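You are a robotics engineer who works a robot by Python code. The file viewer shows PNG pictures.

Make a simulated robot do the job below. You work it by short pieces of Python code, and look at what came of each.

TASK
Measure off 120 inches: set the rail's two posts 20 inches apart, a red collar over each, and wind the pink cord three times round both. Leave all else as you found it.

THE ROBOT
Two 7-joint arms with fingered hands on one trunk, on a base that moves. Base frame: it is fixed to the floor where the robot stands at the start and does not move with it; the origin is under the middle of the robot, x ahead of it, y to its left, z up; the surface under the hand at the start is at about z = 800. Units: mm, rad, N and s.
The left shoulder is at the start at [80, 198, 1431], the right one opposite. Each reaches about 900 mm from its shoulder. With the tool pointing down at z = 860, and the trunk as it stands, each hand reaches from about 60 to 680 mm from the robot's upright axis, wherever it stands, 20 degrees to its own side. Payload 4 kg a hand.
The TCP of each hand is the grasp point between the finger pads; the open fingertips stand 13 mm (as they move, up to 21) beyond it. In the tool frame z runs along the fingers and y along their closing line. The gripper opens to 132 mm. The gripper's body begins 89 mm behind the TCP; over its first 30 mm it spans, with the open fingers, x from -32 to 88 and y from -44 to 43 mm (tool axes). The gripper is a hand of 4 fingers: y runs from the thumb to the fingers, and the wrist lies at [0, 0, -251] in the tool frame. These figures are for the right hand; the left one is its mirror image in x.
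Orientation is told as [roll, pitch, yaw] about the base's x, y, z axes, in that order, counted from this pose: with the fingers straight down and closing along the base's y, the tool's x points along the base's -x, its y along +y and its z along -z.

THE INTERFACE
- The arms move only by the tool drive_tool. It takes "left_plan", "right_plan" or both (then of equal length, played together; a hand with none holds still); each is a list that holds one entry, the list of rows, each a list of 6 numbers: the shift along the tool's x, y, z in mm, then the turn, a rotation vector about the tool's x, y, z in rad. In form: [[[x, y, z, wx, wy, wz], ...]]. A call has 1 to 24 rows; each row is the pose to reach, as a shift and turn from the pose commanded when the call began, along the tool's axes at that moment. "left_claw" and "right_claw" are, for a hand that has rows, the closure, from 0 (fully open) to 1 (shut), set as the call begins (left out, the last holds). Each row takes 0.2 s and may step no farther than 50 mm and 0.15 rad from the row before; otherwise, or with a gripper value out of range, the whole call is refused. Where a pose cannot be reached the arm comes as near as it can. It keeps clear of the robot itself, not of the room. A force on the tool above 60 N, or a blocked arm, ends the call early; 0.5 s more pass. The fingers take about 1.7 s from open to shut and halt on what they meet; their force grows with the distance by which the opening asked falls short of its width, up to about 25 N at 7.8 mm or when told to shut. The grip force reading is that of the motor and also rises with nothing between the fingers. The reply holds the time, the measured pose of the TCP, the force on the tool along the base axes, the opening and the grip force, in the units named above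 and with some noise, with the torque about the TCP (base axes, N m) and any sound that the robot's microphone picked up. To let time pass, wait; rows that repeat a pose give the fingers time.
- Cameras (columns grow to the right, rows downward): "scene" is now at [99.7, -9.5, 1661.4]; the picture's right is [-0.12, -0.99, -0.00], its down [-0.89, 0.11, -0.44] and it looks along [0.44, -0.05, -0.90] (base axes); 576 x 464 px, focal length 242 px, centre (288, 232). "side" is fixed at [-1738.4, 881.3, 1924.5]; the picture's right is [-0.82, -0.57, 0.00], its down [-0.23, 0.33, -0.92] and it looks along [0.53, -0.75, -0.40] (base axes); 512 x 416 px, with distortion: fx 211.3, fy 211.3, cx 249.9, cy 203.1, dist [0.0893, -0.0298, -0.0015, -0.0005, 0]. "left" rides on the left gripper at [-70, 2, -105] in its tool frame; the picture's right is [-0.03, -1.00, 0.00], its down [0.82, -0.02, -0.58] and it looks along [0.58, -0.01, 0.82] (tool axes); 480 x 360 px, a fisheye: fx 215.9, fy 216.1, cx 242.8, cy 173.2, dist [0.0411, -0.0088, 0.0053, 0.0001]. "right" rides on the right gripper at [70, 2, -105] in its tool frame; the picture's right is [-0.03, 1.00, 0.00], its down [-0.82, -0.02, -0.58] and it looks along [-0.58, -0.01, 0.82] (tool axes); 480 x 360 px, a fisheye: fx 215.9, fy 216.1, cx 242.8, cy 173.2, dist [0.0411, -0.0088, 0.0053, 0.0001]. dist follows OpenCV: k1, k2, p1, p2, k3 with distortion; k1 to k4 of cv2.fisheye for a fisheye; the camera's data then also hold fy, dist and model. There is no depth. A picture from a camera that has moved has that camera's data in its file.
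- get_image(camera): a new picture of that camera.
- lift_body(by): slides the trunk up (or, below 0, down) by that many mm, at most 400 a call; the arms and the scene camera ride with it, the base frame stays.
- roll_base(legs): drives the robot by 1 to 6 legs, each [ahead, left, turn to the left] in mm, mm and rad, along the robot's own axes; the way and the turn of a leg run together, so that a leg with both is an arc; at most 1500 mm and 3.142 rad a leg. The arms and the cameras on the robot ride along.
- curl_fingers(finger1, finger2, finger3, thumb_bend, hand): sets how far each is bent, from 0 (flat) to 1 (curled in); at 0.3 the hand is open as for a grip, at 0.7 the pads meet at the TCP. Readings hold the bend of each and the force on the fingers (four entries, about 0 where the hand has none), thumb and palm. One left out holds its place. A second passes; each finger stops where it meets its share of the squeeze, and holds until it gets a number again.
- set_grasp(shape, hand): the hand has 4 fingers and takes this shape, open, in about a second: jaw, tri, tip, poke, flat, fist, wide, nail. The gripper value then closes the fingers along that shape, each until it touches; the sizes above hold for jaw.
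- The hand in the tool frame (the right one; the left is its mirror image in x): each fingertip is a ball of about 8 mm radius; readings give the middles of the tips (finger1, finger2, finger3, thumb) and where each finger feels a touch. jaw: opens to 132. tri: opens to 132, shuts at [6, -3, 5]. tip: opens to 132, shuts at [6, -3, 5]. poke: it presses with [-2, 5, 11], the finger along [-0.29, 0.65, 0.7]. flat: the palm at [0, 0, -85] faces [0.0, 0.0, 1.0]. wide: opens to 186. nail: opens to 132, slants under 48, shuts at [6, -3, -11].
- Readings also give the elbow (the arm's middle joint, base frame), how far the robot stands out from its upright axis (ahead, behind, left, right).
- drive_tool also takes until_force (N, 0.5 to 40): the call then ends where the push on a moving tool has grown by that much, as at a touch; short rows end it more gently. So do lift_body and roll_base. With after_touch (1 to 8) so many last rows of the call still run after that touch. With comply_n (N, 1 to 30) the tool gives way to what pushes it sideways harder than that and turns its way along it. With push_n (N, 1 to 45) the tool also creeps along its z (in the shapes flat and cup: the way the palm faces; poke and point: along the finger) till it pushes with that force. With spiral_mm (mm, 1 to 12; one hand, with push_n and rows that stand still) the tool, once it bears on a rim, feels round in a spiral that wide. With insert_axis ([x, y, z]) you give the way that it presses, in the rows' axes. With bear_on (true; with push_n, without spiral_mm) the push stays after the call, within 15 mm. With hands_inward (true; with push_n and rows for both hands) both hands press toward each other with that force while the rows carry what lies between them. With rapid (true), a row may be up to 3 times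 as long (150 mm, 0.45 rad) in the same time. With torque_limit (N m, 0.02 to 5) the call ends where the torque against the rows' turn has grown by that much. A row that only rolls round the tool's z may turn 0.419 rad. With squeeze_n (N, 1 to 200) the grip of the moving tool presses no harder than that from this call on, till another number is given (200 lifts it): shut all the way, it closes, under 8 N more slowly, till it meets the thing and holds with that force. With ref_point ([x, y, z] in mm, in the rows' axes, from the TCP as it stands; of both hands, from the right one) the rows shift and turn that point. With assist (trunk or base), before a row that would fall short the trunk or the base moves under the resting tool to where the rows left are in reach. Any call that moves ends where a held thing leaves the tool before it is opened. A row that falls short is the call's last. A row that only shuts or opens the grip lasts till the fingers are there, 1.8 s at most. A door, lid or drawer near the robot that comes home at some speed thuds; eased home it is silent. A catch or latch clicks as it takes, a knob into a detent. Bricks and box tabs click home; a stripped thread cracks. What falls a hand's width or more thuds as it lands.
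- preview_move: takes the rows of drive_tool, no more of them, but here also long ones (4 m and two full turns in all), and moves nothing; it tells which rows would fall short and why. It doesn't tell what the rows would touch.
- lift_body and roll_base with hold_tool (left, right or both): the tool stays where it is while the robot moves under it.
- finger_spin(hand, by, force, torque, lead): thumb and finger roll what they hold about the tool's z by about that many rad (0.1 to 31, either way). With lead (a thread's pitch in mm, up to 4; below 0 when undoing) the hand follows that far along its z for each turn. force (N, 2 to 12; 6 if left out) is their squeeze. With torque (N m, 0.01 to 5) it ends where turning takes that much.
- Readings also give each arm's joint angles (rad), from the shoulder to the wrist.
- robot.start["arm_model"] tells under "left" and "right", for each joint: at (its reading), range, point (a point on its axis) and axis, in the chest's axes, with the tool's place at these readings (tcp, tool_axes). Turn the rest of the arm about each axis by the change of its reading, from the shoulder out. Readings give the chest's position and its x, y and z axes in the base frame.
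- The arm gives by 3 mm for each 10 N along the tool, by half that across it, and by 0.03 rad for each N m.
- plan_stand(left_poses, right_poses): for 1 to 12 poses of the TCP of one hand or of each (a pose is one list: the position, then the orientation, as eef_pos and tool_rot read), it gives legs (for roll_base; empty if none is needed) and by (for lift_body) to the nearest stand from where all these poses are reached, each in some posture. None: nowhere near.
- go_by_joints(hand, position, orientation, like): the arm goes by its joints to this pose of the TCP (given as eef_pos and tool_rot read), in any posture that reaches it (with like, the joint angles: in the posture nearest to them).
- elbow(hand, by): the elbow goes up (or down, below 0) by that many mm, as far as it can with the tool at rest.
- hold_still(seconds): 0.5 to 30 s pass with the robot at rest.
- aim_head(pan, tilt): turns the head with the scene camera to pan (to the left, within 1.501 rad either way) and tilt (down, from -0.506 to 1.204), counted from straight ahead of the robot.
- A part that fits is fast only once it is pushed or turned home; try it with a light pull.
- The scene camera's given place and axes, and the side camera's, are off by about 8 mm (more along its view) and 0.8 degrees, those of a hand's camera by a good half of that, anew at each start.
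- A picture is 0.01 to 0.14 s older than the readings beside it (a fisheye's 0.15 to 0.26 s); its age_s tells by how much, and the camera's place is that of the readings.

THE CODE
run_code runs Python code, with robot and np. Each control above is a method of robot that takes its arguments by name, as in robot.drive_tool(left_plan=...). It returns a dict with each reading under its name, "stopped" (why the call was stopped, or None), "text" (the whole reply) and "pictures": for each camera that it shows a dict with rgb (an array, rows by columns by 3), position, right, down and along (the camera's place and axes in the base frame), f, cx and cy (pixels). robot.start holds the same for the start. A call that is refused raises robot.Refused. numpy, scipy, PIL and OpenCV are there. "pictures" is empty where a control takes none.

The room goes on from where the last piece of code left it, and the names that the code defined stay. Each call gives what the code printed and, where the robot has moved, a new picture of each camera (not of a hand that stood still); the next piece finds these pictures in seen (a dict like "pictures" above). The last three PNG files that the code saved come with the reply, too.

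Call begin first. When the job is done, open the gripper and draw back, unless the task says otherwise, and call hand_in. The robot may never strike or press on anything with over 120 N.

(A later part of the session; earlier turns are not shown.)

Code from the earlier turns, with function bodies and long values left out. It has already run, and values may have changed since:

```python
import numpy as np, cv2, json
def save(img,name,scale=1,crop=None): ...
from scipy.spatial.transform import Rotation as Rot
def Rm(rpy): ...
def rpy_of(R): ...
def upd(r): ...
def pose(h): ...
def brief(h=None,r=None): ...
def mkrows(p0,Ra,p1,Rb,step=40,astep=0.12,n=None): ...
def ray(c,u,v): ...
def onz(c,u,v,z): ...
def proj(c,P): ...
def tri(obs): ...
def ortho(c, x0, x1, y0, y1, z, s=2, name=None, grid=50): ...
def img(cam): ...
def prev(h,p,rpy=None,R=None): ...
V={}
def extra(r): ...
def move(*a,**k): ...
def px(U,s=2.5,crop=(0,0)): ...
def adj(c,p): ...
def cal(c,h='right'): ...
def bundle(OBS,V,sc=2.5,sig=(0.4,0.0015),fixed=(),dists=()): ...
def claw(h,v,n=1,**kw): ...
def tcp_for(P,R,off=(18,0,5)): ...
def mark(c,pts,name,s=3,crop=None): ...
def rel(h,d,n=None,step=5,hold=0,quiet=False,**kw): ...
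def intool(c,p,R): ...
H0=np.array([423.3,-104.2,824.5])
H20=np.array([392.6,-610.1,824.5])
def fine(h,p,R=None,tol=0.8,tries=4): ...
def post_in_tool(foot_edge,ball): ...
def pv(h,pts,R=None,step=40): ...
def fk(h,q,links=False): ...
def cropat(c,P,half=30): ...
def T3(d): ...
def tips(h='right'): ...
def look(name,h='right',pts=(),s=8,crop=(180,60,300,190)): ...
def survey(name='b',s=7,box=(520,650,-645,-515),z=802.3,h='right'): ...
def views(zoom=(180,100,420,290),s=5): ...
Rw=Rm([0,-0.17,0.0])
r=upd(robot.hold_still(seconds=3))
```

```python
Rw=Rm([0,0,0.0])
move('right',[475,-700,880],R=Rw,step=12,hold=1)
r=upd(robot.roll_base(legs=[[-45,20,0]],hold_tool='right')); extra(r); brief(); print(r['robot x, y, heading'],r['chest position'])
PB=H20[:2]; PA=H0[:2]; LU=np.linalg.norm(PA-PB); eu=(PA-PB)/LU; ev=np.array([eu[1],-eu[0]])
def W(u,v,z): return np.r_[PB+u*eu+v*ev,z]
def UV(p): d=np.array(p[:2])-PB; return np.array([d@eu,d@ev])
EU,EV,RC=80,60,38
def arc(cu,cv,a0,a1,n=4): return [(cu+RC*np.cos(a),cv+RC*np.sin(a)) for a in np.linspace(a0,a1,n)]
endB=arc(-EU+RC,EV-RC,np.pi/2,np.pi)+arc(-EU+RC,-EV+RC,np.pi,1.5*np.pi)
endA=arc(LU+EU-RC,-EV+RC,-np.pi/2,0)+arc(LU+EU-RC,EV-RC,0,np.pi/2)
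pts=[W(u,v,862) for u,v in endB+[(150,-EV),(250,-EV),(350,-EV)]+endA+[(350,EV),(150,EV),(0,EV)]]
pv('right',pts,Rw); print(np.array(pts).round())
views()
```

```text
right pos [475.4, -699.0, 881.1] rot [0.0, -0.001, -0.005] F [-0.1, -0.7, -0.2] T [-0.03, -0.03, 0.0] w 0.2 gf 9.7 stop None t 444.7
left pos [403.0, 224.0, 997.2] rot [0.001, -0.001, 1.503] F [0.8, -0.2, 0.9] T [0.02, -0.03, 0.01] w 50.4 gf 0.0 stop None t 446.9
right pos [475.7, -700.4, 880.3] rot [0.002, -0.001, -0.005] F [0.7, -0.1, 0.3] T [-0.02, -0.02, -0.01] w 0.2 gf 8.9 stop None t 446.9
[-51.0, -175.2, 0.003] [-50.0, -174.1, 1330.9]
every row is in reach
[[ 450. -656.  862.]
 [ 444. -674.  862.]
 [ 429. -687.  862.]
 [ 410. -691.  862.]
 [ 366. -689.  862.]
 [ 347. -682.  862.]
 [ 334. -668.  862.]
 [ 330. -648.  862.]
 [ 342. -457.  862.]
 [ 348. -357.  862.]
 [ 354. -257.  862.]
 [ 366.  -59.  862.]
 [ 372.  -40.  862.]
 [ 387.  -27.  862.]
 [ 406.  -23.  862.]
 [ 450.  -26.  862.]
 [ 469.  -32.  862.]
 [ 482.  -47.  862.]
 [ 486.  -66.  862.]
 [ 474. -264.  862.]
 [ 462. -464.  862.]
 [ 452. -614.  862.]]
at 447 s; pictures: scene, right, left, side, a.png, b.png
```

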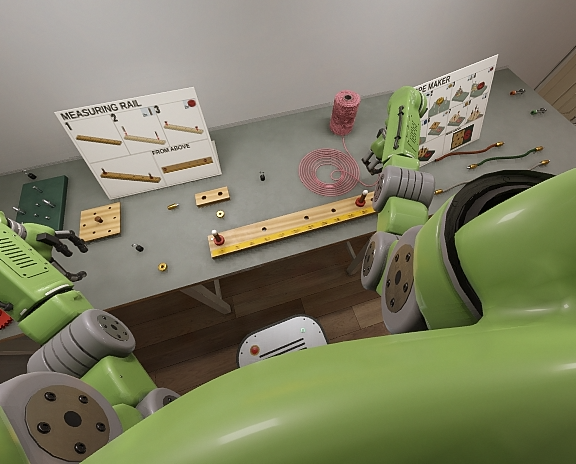

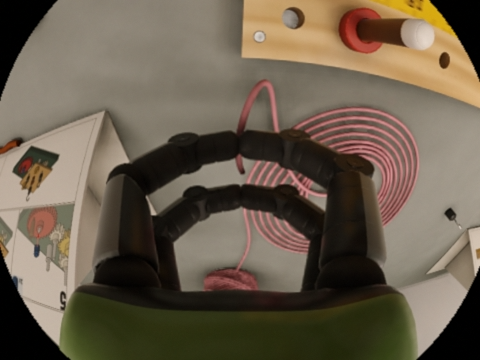

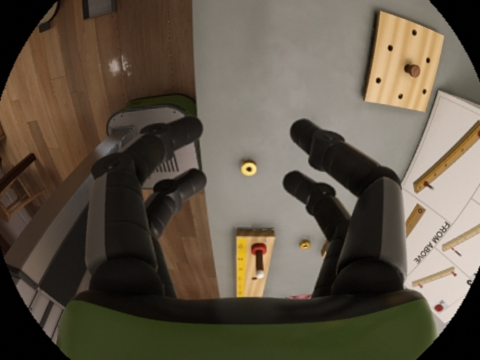

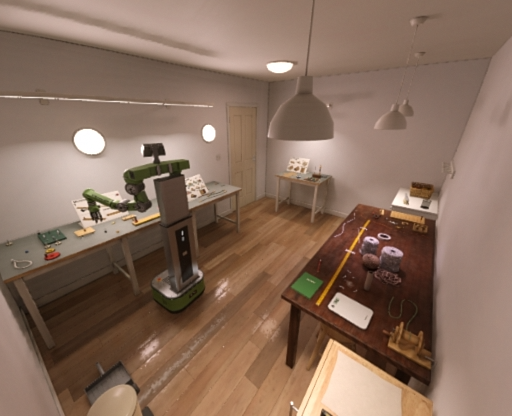

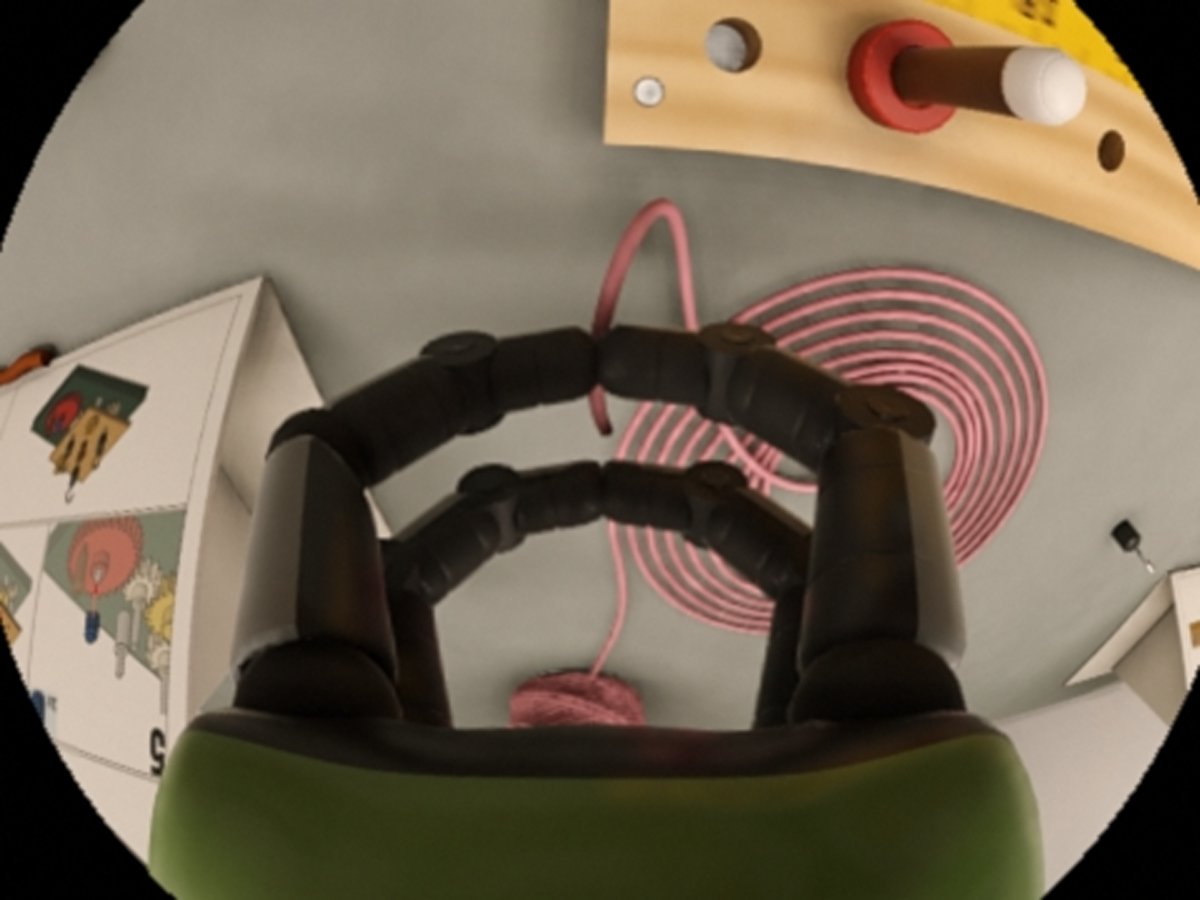

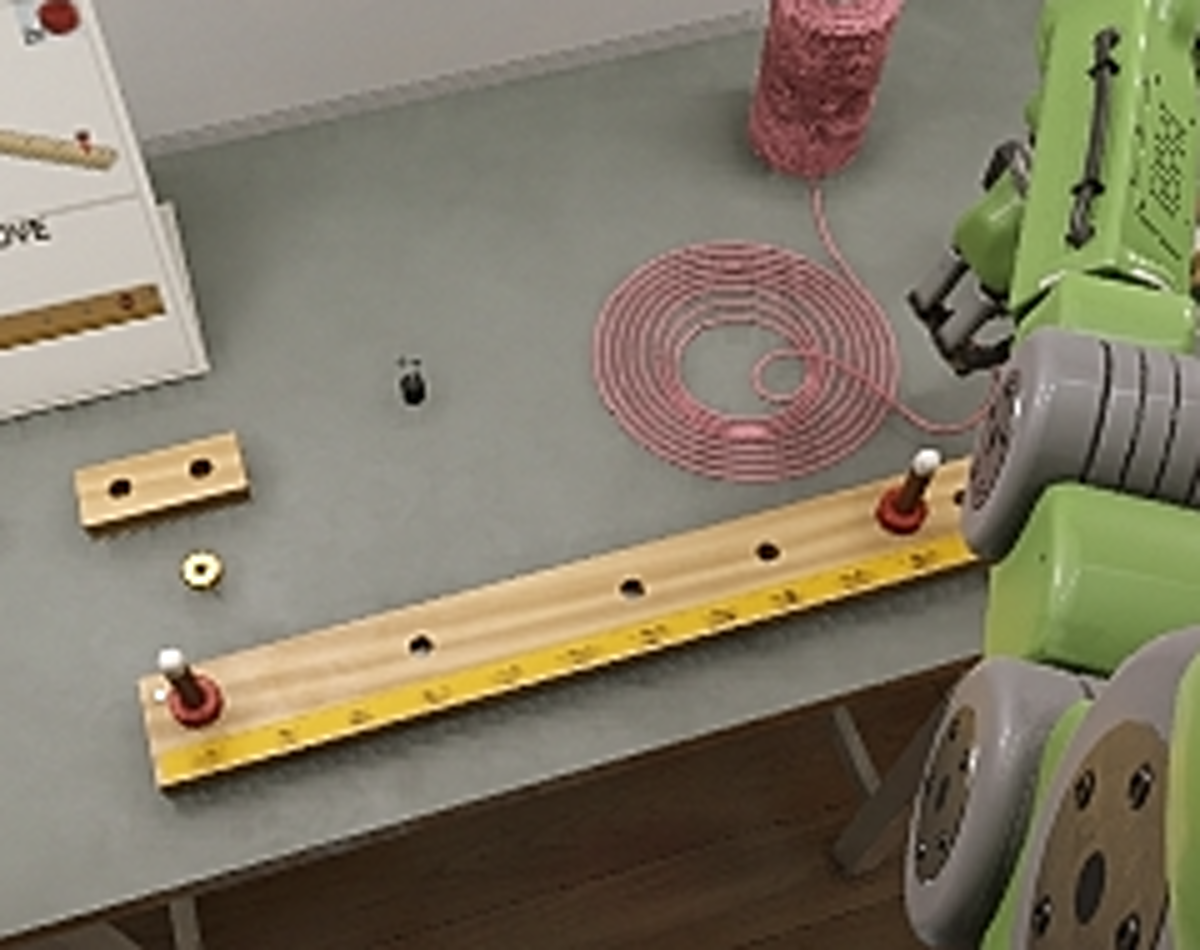

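```python
def path(pts,R=None,step=15,h='right',hold=2,quiet=False,**kw):
    # polyline through pts, resampled; runs in calls of up to 22 rows
    p0,Ra=pose(h); Rb=Ra if R is None else R
    P=np.vstack([p0]+[np.array(q,float) for q in pts]); s=np.r_[0,np.cumsum(np.linalg.norm(np.diff(P,axis=0),axis=1))]
    w=Rot.from_matrix(Ra.T@Rb).as_rotvec()
    n=max(1,int(np.ceil(max(s[-1]/step,np.linalg.norm(w)/0.1)))); t=np.linspace(0,1,n+1)[1:]
    Qs=np.stack([np.interp(t*s[-1],s,P[:,k]) for k in range(3)],1); Rs=[Ra@Rot.from_rotvec(w*a).as_matrix() for a in t]
    i=0
    while i<n:
        j=min(n,i+24-hold); pc,Rc_=pose(h)
        rows=[list(map(float,np.r_[Rc_.T@(Qs[k]-pc),Rot.from_matrix(Rc_.T@Rs[k]).as_rotvec()])) for k in range(i,j)]
        rows+=[rows[-1]]*hold
        r=upd(robot.drive_tool(**{h+'_plan':[rows]},**kw)); extra(r)
        if not quiet: print('uv',UV(r[h+'_eef_pos']).round(),'z',r[h+'_eef_pos'][2],'F',r[h+'_force'],'meanF',r.get(h+'_mean force'),'gf',r[h+'_grasp_force'],'t',r['time'])
        if r['stopped'] or 'out of reach' in r['text']: return r
        i=j
    return r
r=path([W(u,v,885) for u,v in endB[3:]+[(20,-EV)]],Rw,step=10)
views()
```

```text
uv [ -0. -60.] z 885.6 F [-0.1, 0.0, -0.6] meanF [0.3, 0.08, -0.06] gf 9.2 t 451.7
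uv [ 21. -61.] z 884.7 F [-0.6, 0.4, 0.3] meanF [-0.25, -0.08, 0.22] gf 9.6 t 452.8
at 453 s; pictures: scene, right, side, a.png, b.png
```

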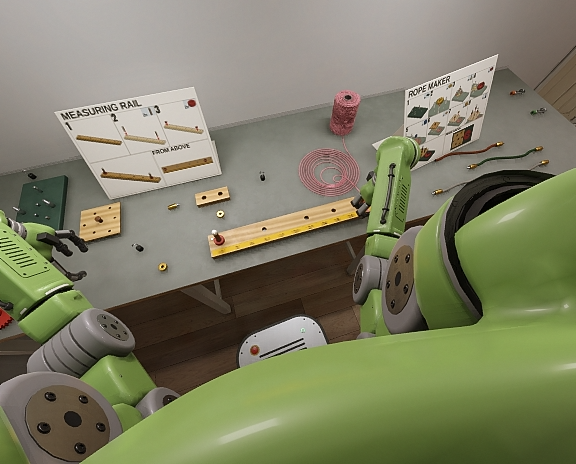

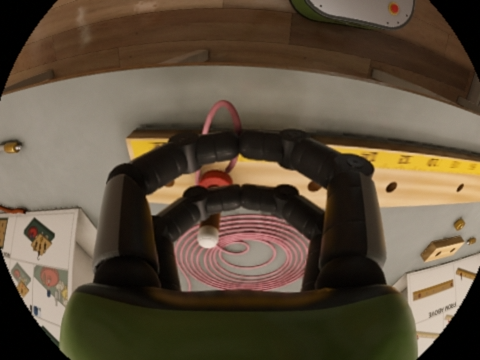

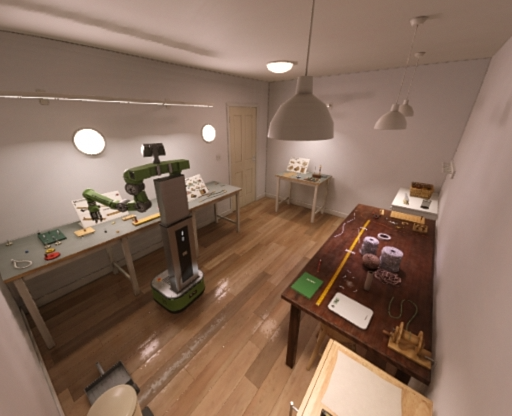

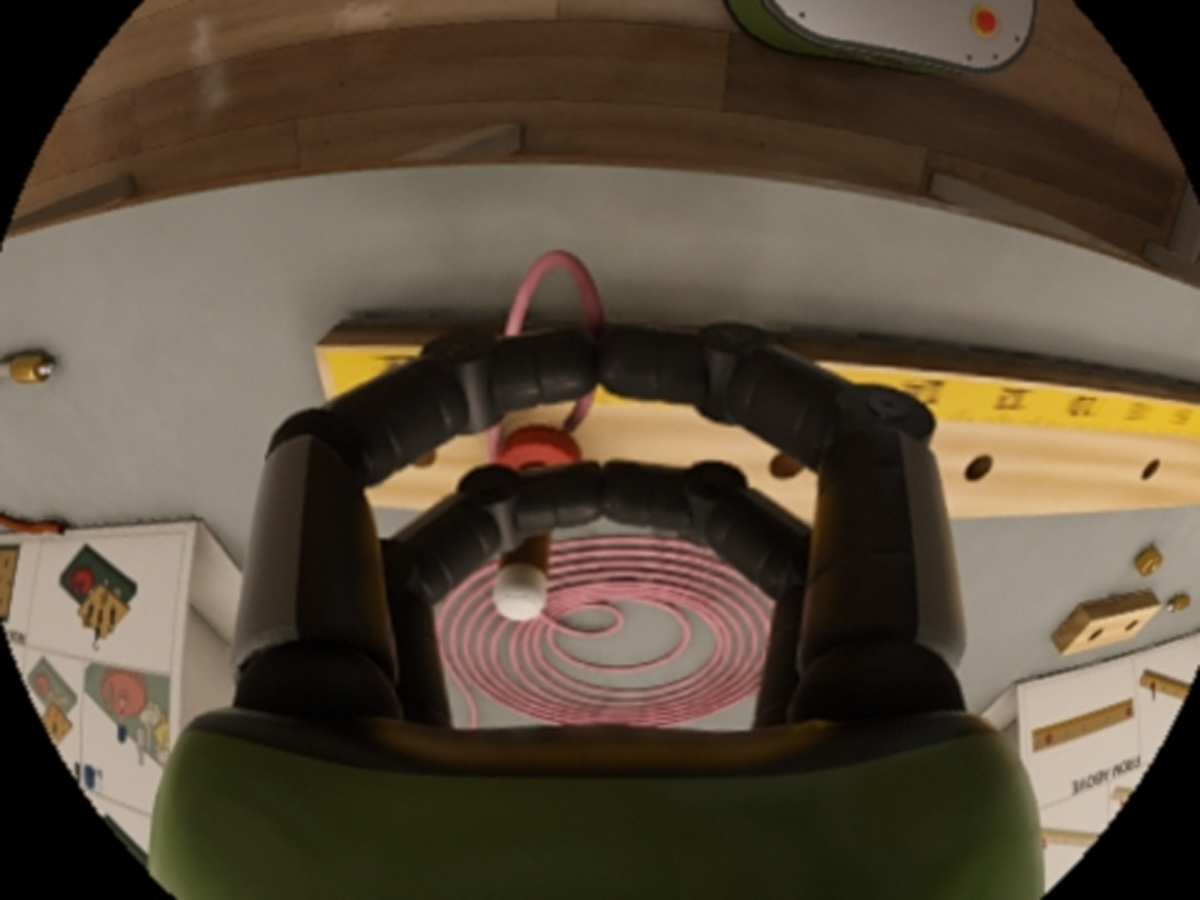

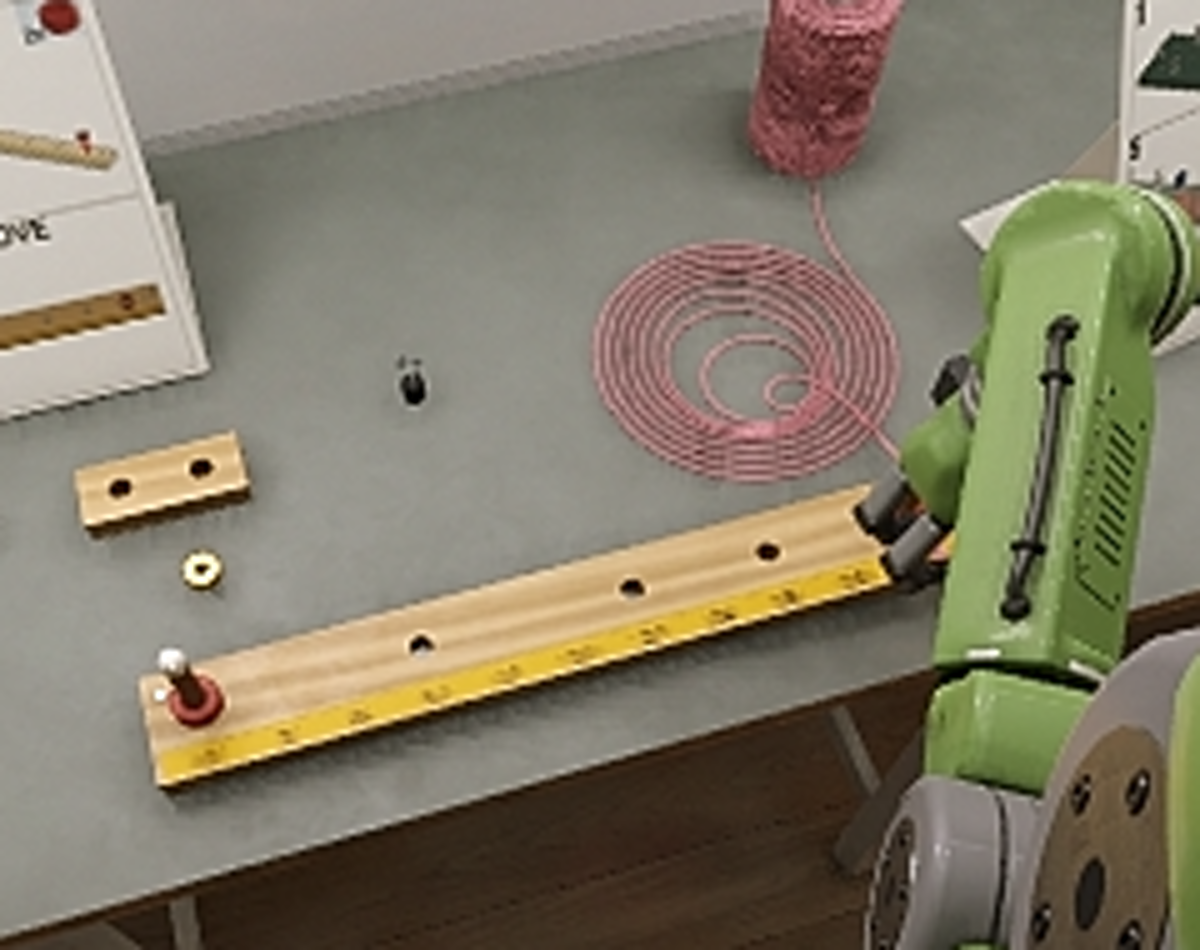

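```python
r=path([W(120,-45,885),W(260,-40,880)],Rm([0,0,0.7]),step=12)
views()
```

```text
!! stopped in row 15 (right hand): the arm was blocked (arm near the robot's body); the commanded pose is now the measured one
uv [167. -41.] z 885.1 F [-0.1, 0.4, 0.3] meanF None gf 9.1 t 456.1
at 456 s; pictures: scene, right, side, a.png, b.png
```

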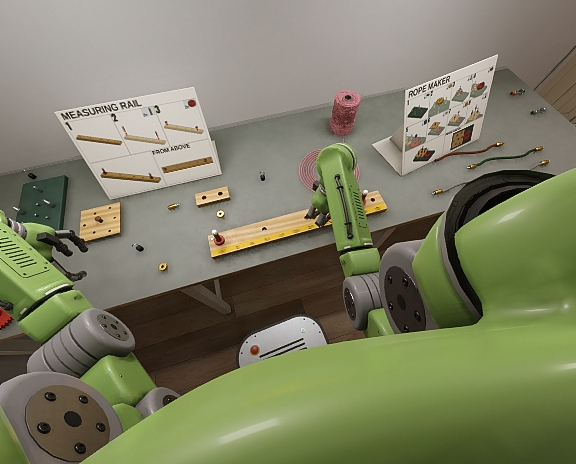

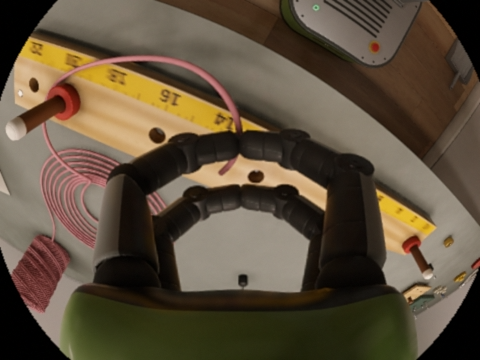

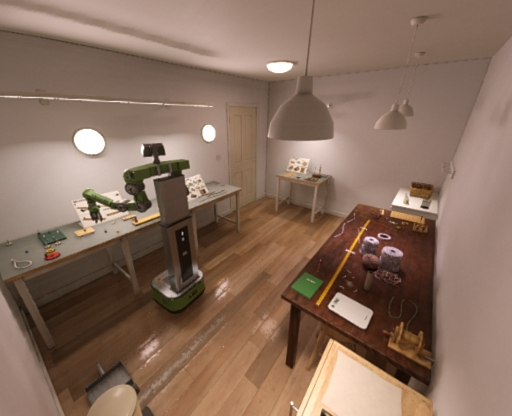

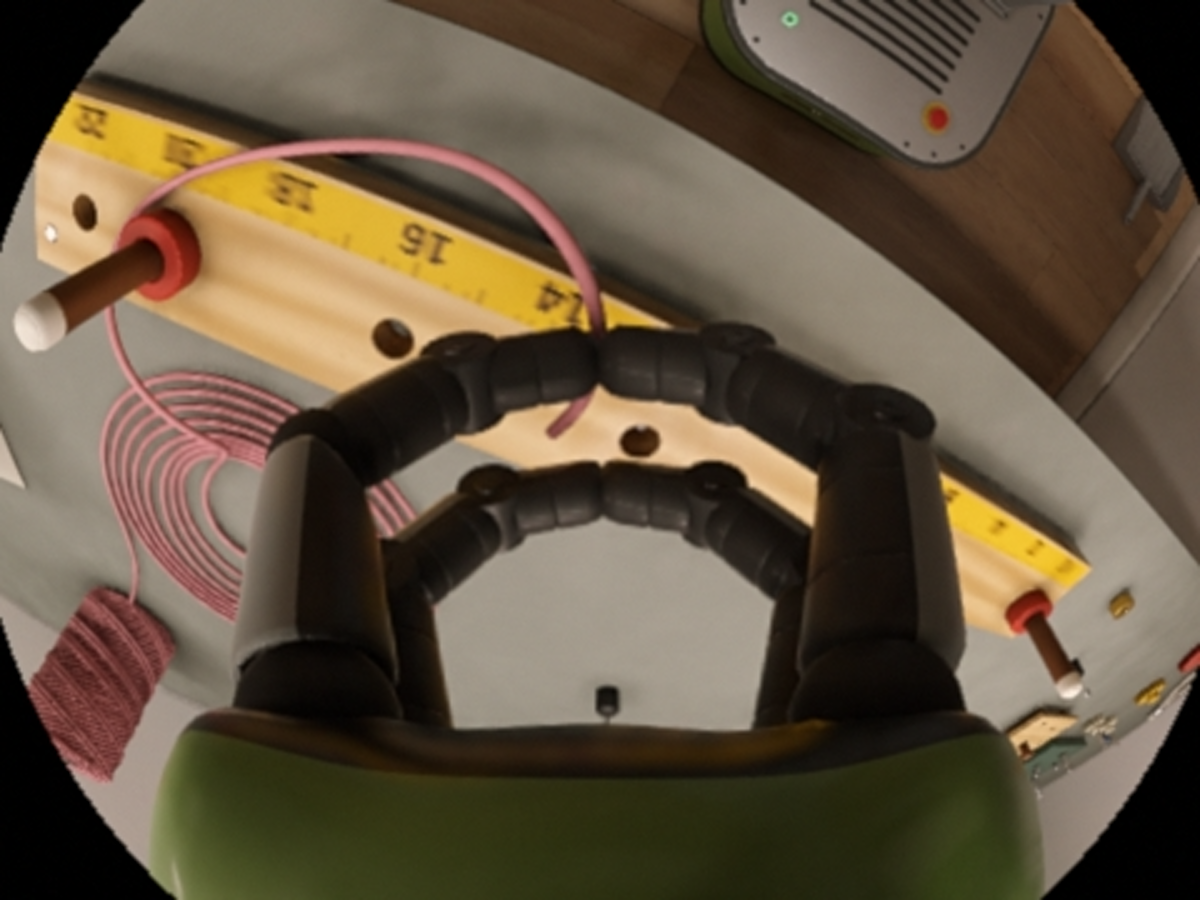

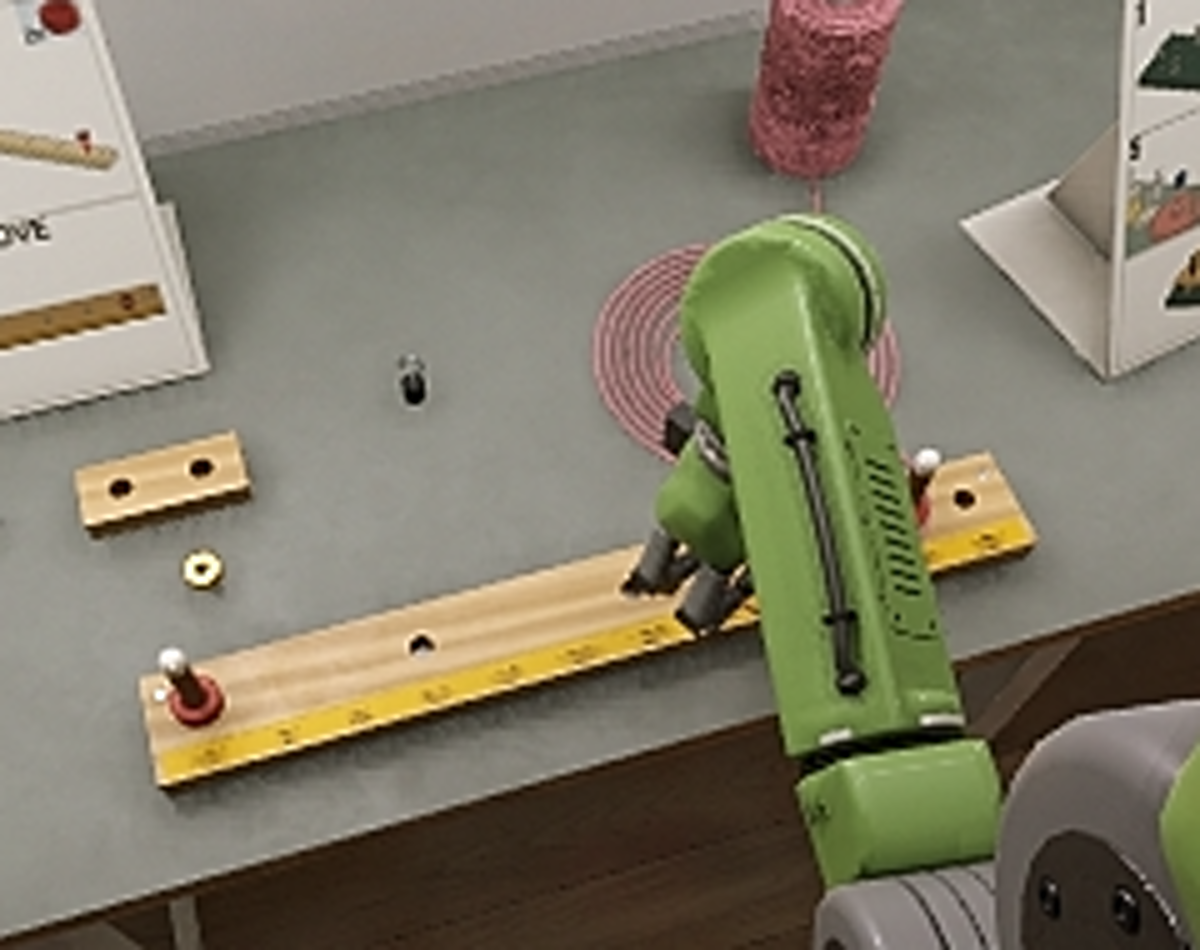

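```python
import inspect
r=robot.hold_still(seconds=0.5); upd(r)
print(r['text'])
print(endB,endA,EU,EV)
views()
```

```text
time: 456.6
left_eef_pos: [404.5, 224.1, 996.1]
left_tool_rot: [0.001, 0.001, 1.503]
left_force: [0.1, -1.0, 0.2]
left_mean force: [-0.32, 0.22, -0.52]
left_ft_torque: [0.0, -0.01, -0.01]
left_grip_width: 50.4
left_grasp_force: 0.0
left_shape: jaw
left_bend: [0.55, 0.55, 0.55, 0.55]
left_finger forces: [0.1, 0.0, 0.1, 0.0, 0.0, 0.1]
left_fingertips: [[-18.0, 32.0, 6.0], [17.7, 32.7, 5.5], [18.0, -33.1, 4.6], [-18.0, -33.5, 5.1]]
left_joint angles: [0.487, -0.222, 1.51, 0.712, 2.026, 2.662, -1.676]
left_elbow: [144.8, 88.0, 1154.2]
right_eef_pos: [361.9, -441.1, 885.3]
right_tool_rot: [-0.002, 0.003, 0.426]
right_force: [-0.2, -0.1, 0.0]
right_mean force: [0.11, 0.0, -0.08]
right_ft_torque: [0.0, 0.01, 0.03]
right_grip_width: 0.2
right_grasp_force: 8.7
right_shape: nail
right_bend: [0.75, 0.75, 0.75, 0.84]
right_finger forces: [0.1, 0.1, 0.0, 0.0, 0.0, 0.0]
right_fingertips: [[17.8, 6.5, -10.3], [-18.2, 5.8, -10.2], [-17.8, -4.7, -9.8], [17.7, -5.6, -9.8]]
right_joint angles: [0.211, -0.716, 1.491, 1.002, 0.787, -2.222, -1.415]
right_elbow: [62.5, -379.9, 1109.4]
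trunk travel left (down, up): [-741.0, 99.0]
robot x, y, heading: [-51.0, -175.1, 0.003]
stands out: [530.0, 275.0, 493.0, 336.0]
chest position: [-51.4, -173.2, 1331.3]
chest axes: [[1.0, 0.004, -0.0016], [-0.004, 1.0, -0.0004], [0.0016, 0.0004, 1.0]]
head pan, tilt: [-0.351, 1.11]
stops so far: 4
[(np.float64(-42.0), np.float64(60.0)), (np.float64(-60.99999999999999), np.float64(54.908965343808674)), (np.float64(-74.90896534380866), np.float64(41.000000000000014)), (np.float64(-80.0), np.float64(22.000000000000004)), (np.float64(-80.0), np.float64(-21.999999999999996)), (np.float64(-74.90896534380867), np.float64(-40.999999999999986)), (np.float64(-61.000000000000014), np.float64(-54.90896534380866)), (np.float64(-42.00000000000001), np.float64(-60.0))] [(np.float64(548.8306423254222), np.float64(-60.0)), (np.float64(567.8306423254222), np.float64(-54.908965343808674)), (np.float64(581.7396076692308), np.float64(-41.0)), (np.float64(586.8306423254222), np.float64(-22.0)), (np.float64(586.8306423254222), np.float64(22.0)), (np.float64(581.7396076692308), np.float64(41.0)), (np.float64(567.8306423254222), np.float64(54.90896534380867)), (np.float64(548.8306423254222), np.float64(60.0))] 80 60
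at 457 s; pictures: scene, side, a.png, b.png
```

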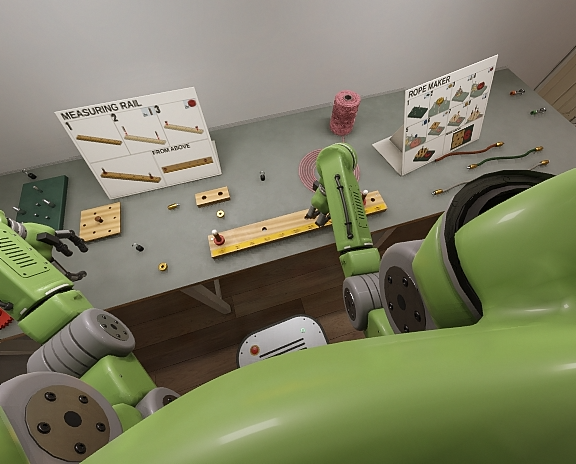

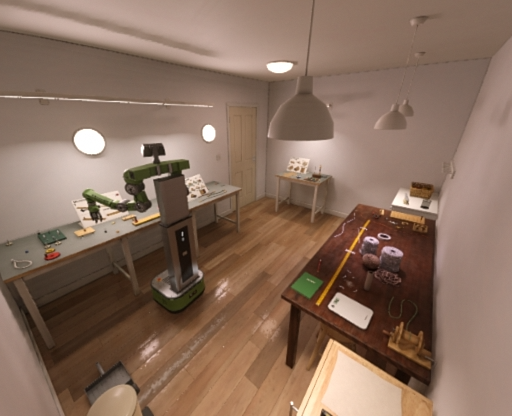

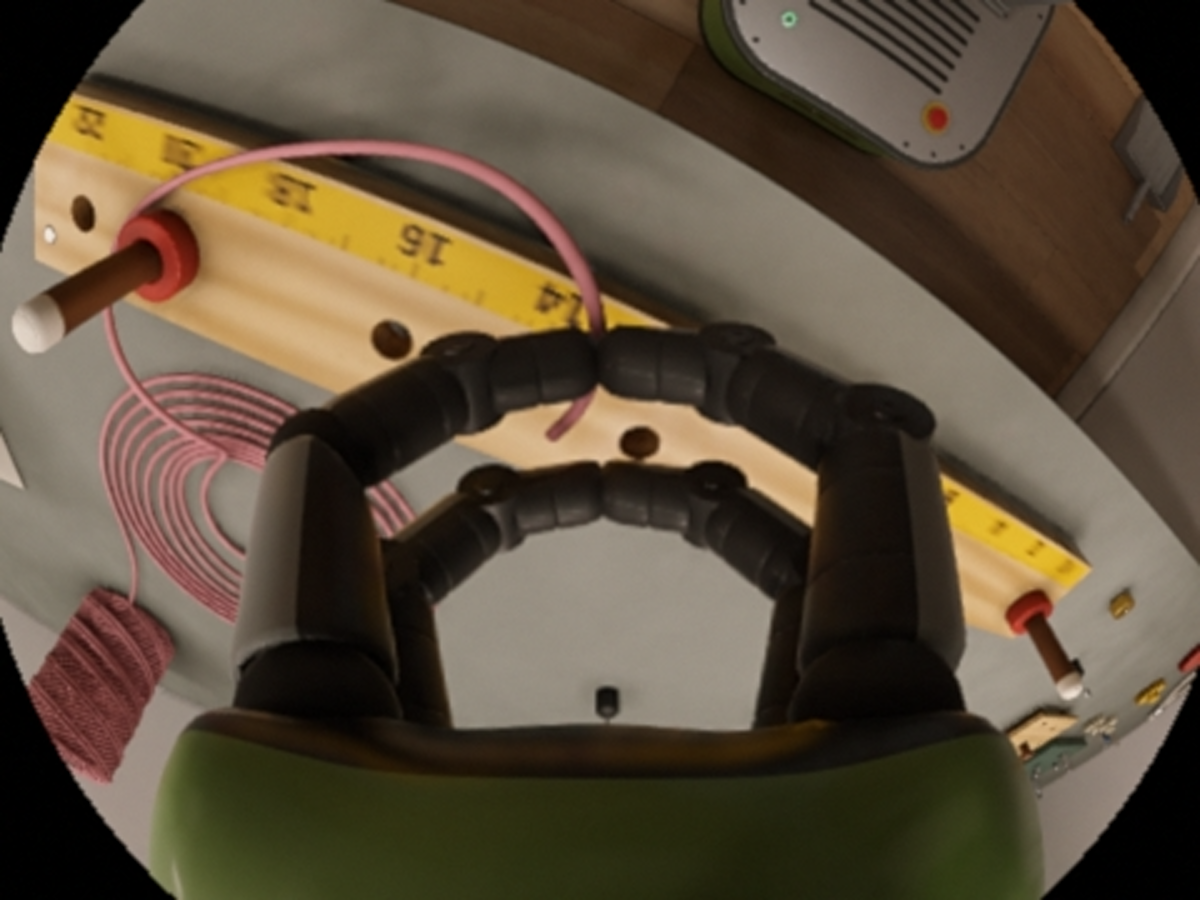

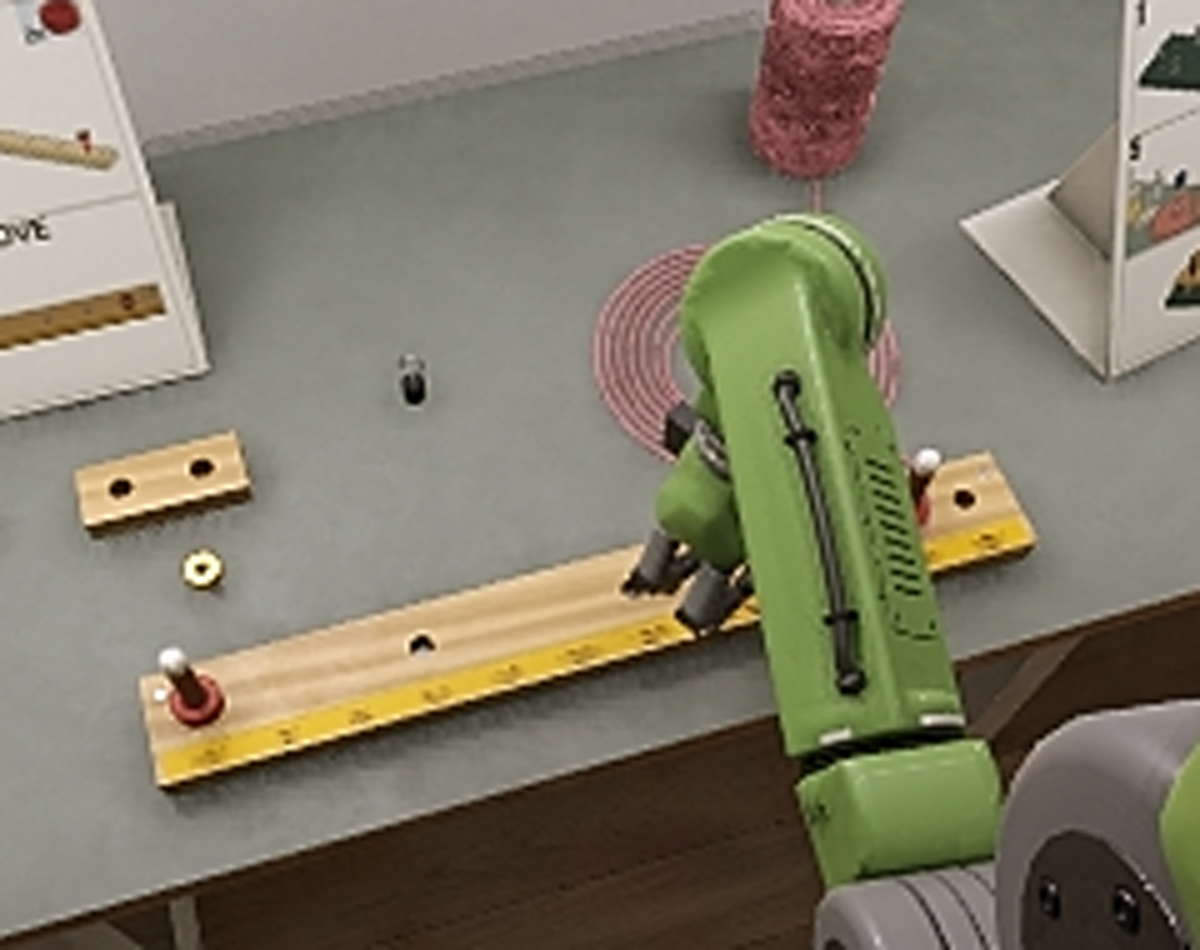

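```python
r=upd(robot.roll_base(legs=[[-45,0,0]],hold_tool='right')); print(r['text'][:900]); print(r['robot x, y, heading'])
R3=Rm([0,0,0.3])
pts=[W(u,v,880) for u,v in [(250,-35),(400,-45)]+endA+[(400,50),(200,50)]+[(-42,60),(-80,22),(-80,-22),(-42,-60)]]
print(pv('right',pts,R3))
```

```text
time: 458.7
left_eef_pos: [360.9, 224.7, 997.1]
left_tool_rot: [0.001, 0.001, 1.503]
left_force: [1.2, -0.5, 1.2]
left_ft_torque: [0.05, 0.02, 0.01]
left_grip_width: 50.4
left_grasp_force: 0.0
left_shape: jaw
left_bend: [0.55, 0.55, 0.55, 0.55]
left_finger forces: [0.1, 0.0, 0.0, 0.1, 0.0, 0.0]
left_fingertips: [[-18.0, 32.0, 6.0], [17.7, 32.7, 5.5], [18.0, -33.1, 4.6], [-18.0, -33.5, 5.1]]
left_joint angles: [0.489, -0.223, 1.511, 0.714, 2.026, 2.662, -1.676]
left_elbow: [99.0, 85.0, 1155.2]
right_eef_pos: [362.0, -441.2, 885.5]
right_tool_rot: [-0.003, 0.003, 0.426]
right_force: [-0.4, 0.0, 0.1]
right_ft_torque: [-0.03, -0.03, 0.01]
right_grip_width: 0.2
right_grasp_force: 9.1
right_shape: nail
right_bend: [0.75, 0.75, 0.75, 0.84]
right_finger forces: [0.1, 0.0, 0.0, 0.0, 0.0, 0.0]
right_fingertips: [[17.8, 6.5, -10.3], [-18.2, 5.8, -10.2], [-17.8, -4.7, -9.8], [17.7, -5.6, -9.8]]
righ
[-99.0, -177.9, 0.003]
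every row is in reach
True
at 459 s; pictures: scene, left, side
```

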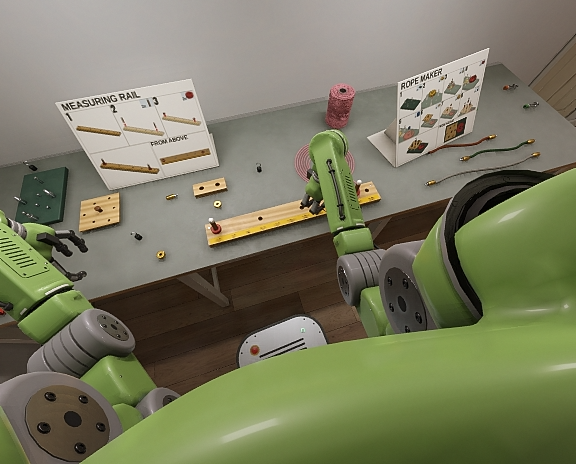

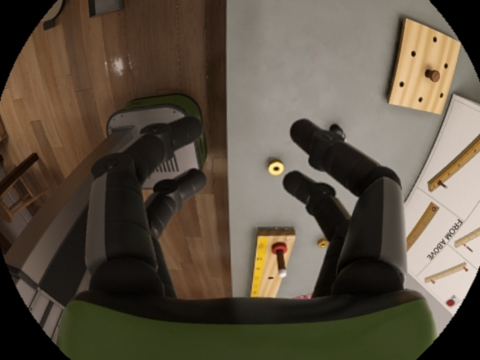

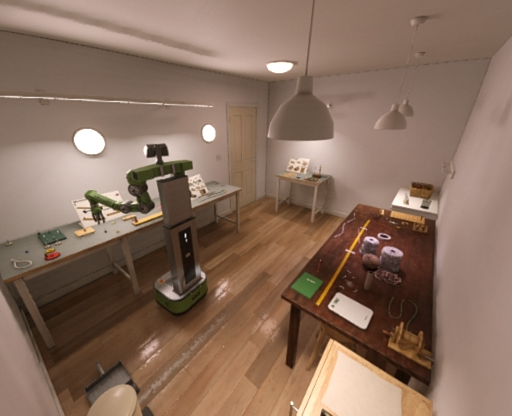

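```python
r=path([W(250,-40,880),W(420,-50,875)],Rm([0,0,0.6]),step=15)
print(r['stopped'], r['right_joint angles'])
views((170,100,410,280))
```

```text
uv [419. -50.] z 874.2 F [0.5, 0.0, -0.2] meanF [0.17, 0.3, -0.33] gf 8.7 t 463.1
None [-0.44, -0.29, 1.36, 0.634, 0.719, -2.103, -1.005]
at 463 s; pictures: scene, right, side, a.png, b.png
```

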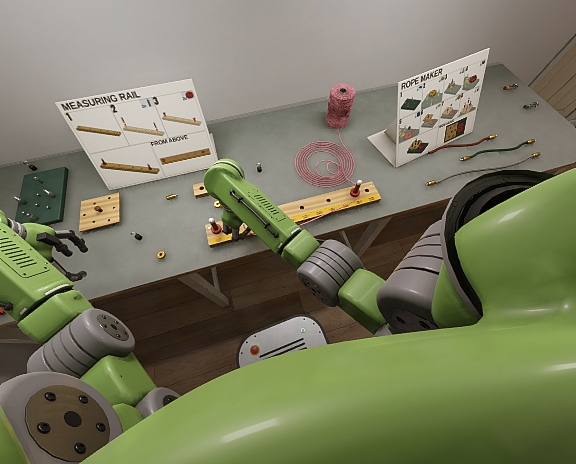

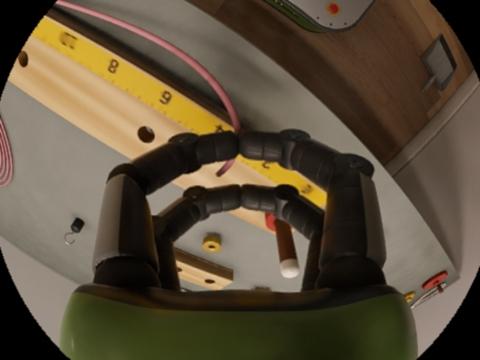

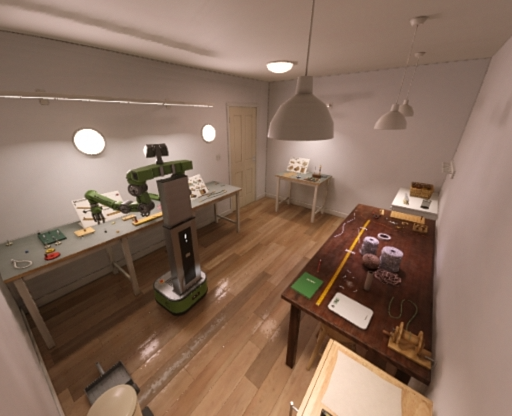

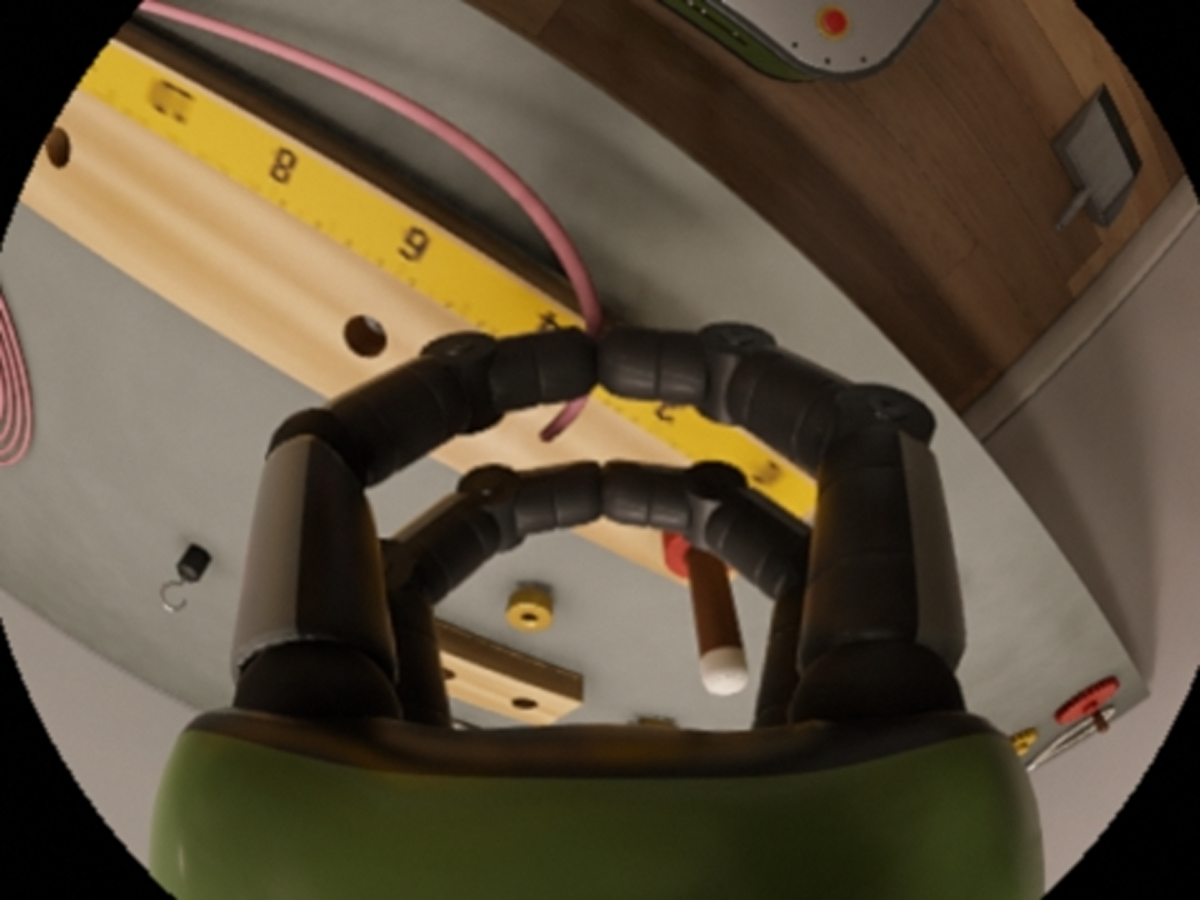

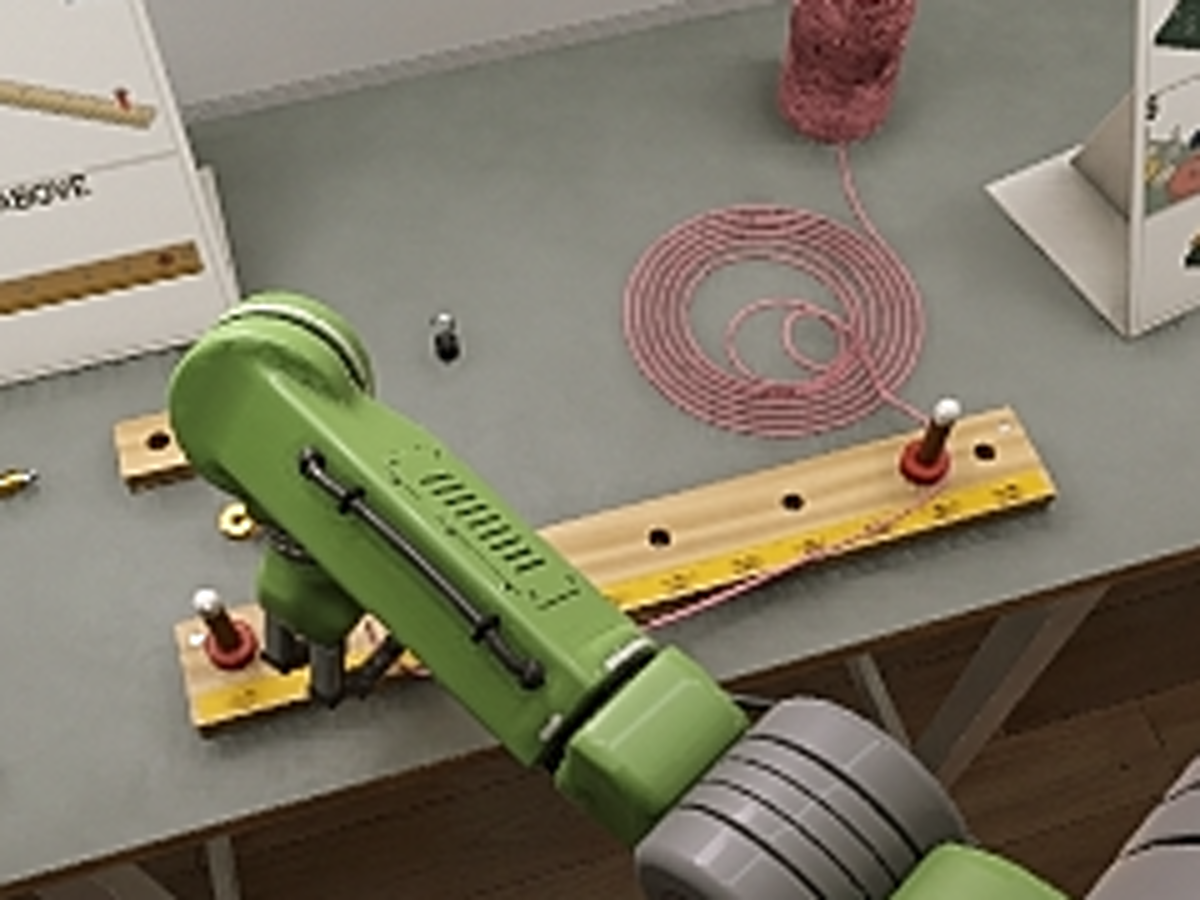

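```python
r=path([W(480,-62,872)]+[W(u,v,868) for u,v in endA[:5]],Rm([0,0,0.3]),step=12)
print(r['stopped'], r['right_joint angles'])
views((170,100,410,280))
```

```text
uv [587.  22.] z 868.9 F [0.5, -0.7, -0.6] meanF [0.25, 0.57, 0.15] gf 9.2 t 467.8
None [-0.637, 0.674, 0.6, 0.222, 0.56, -1.801, -0.675]
at 468 s; pictures: scene, right, side, a.png, b.png
```

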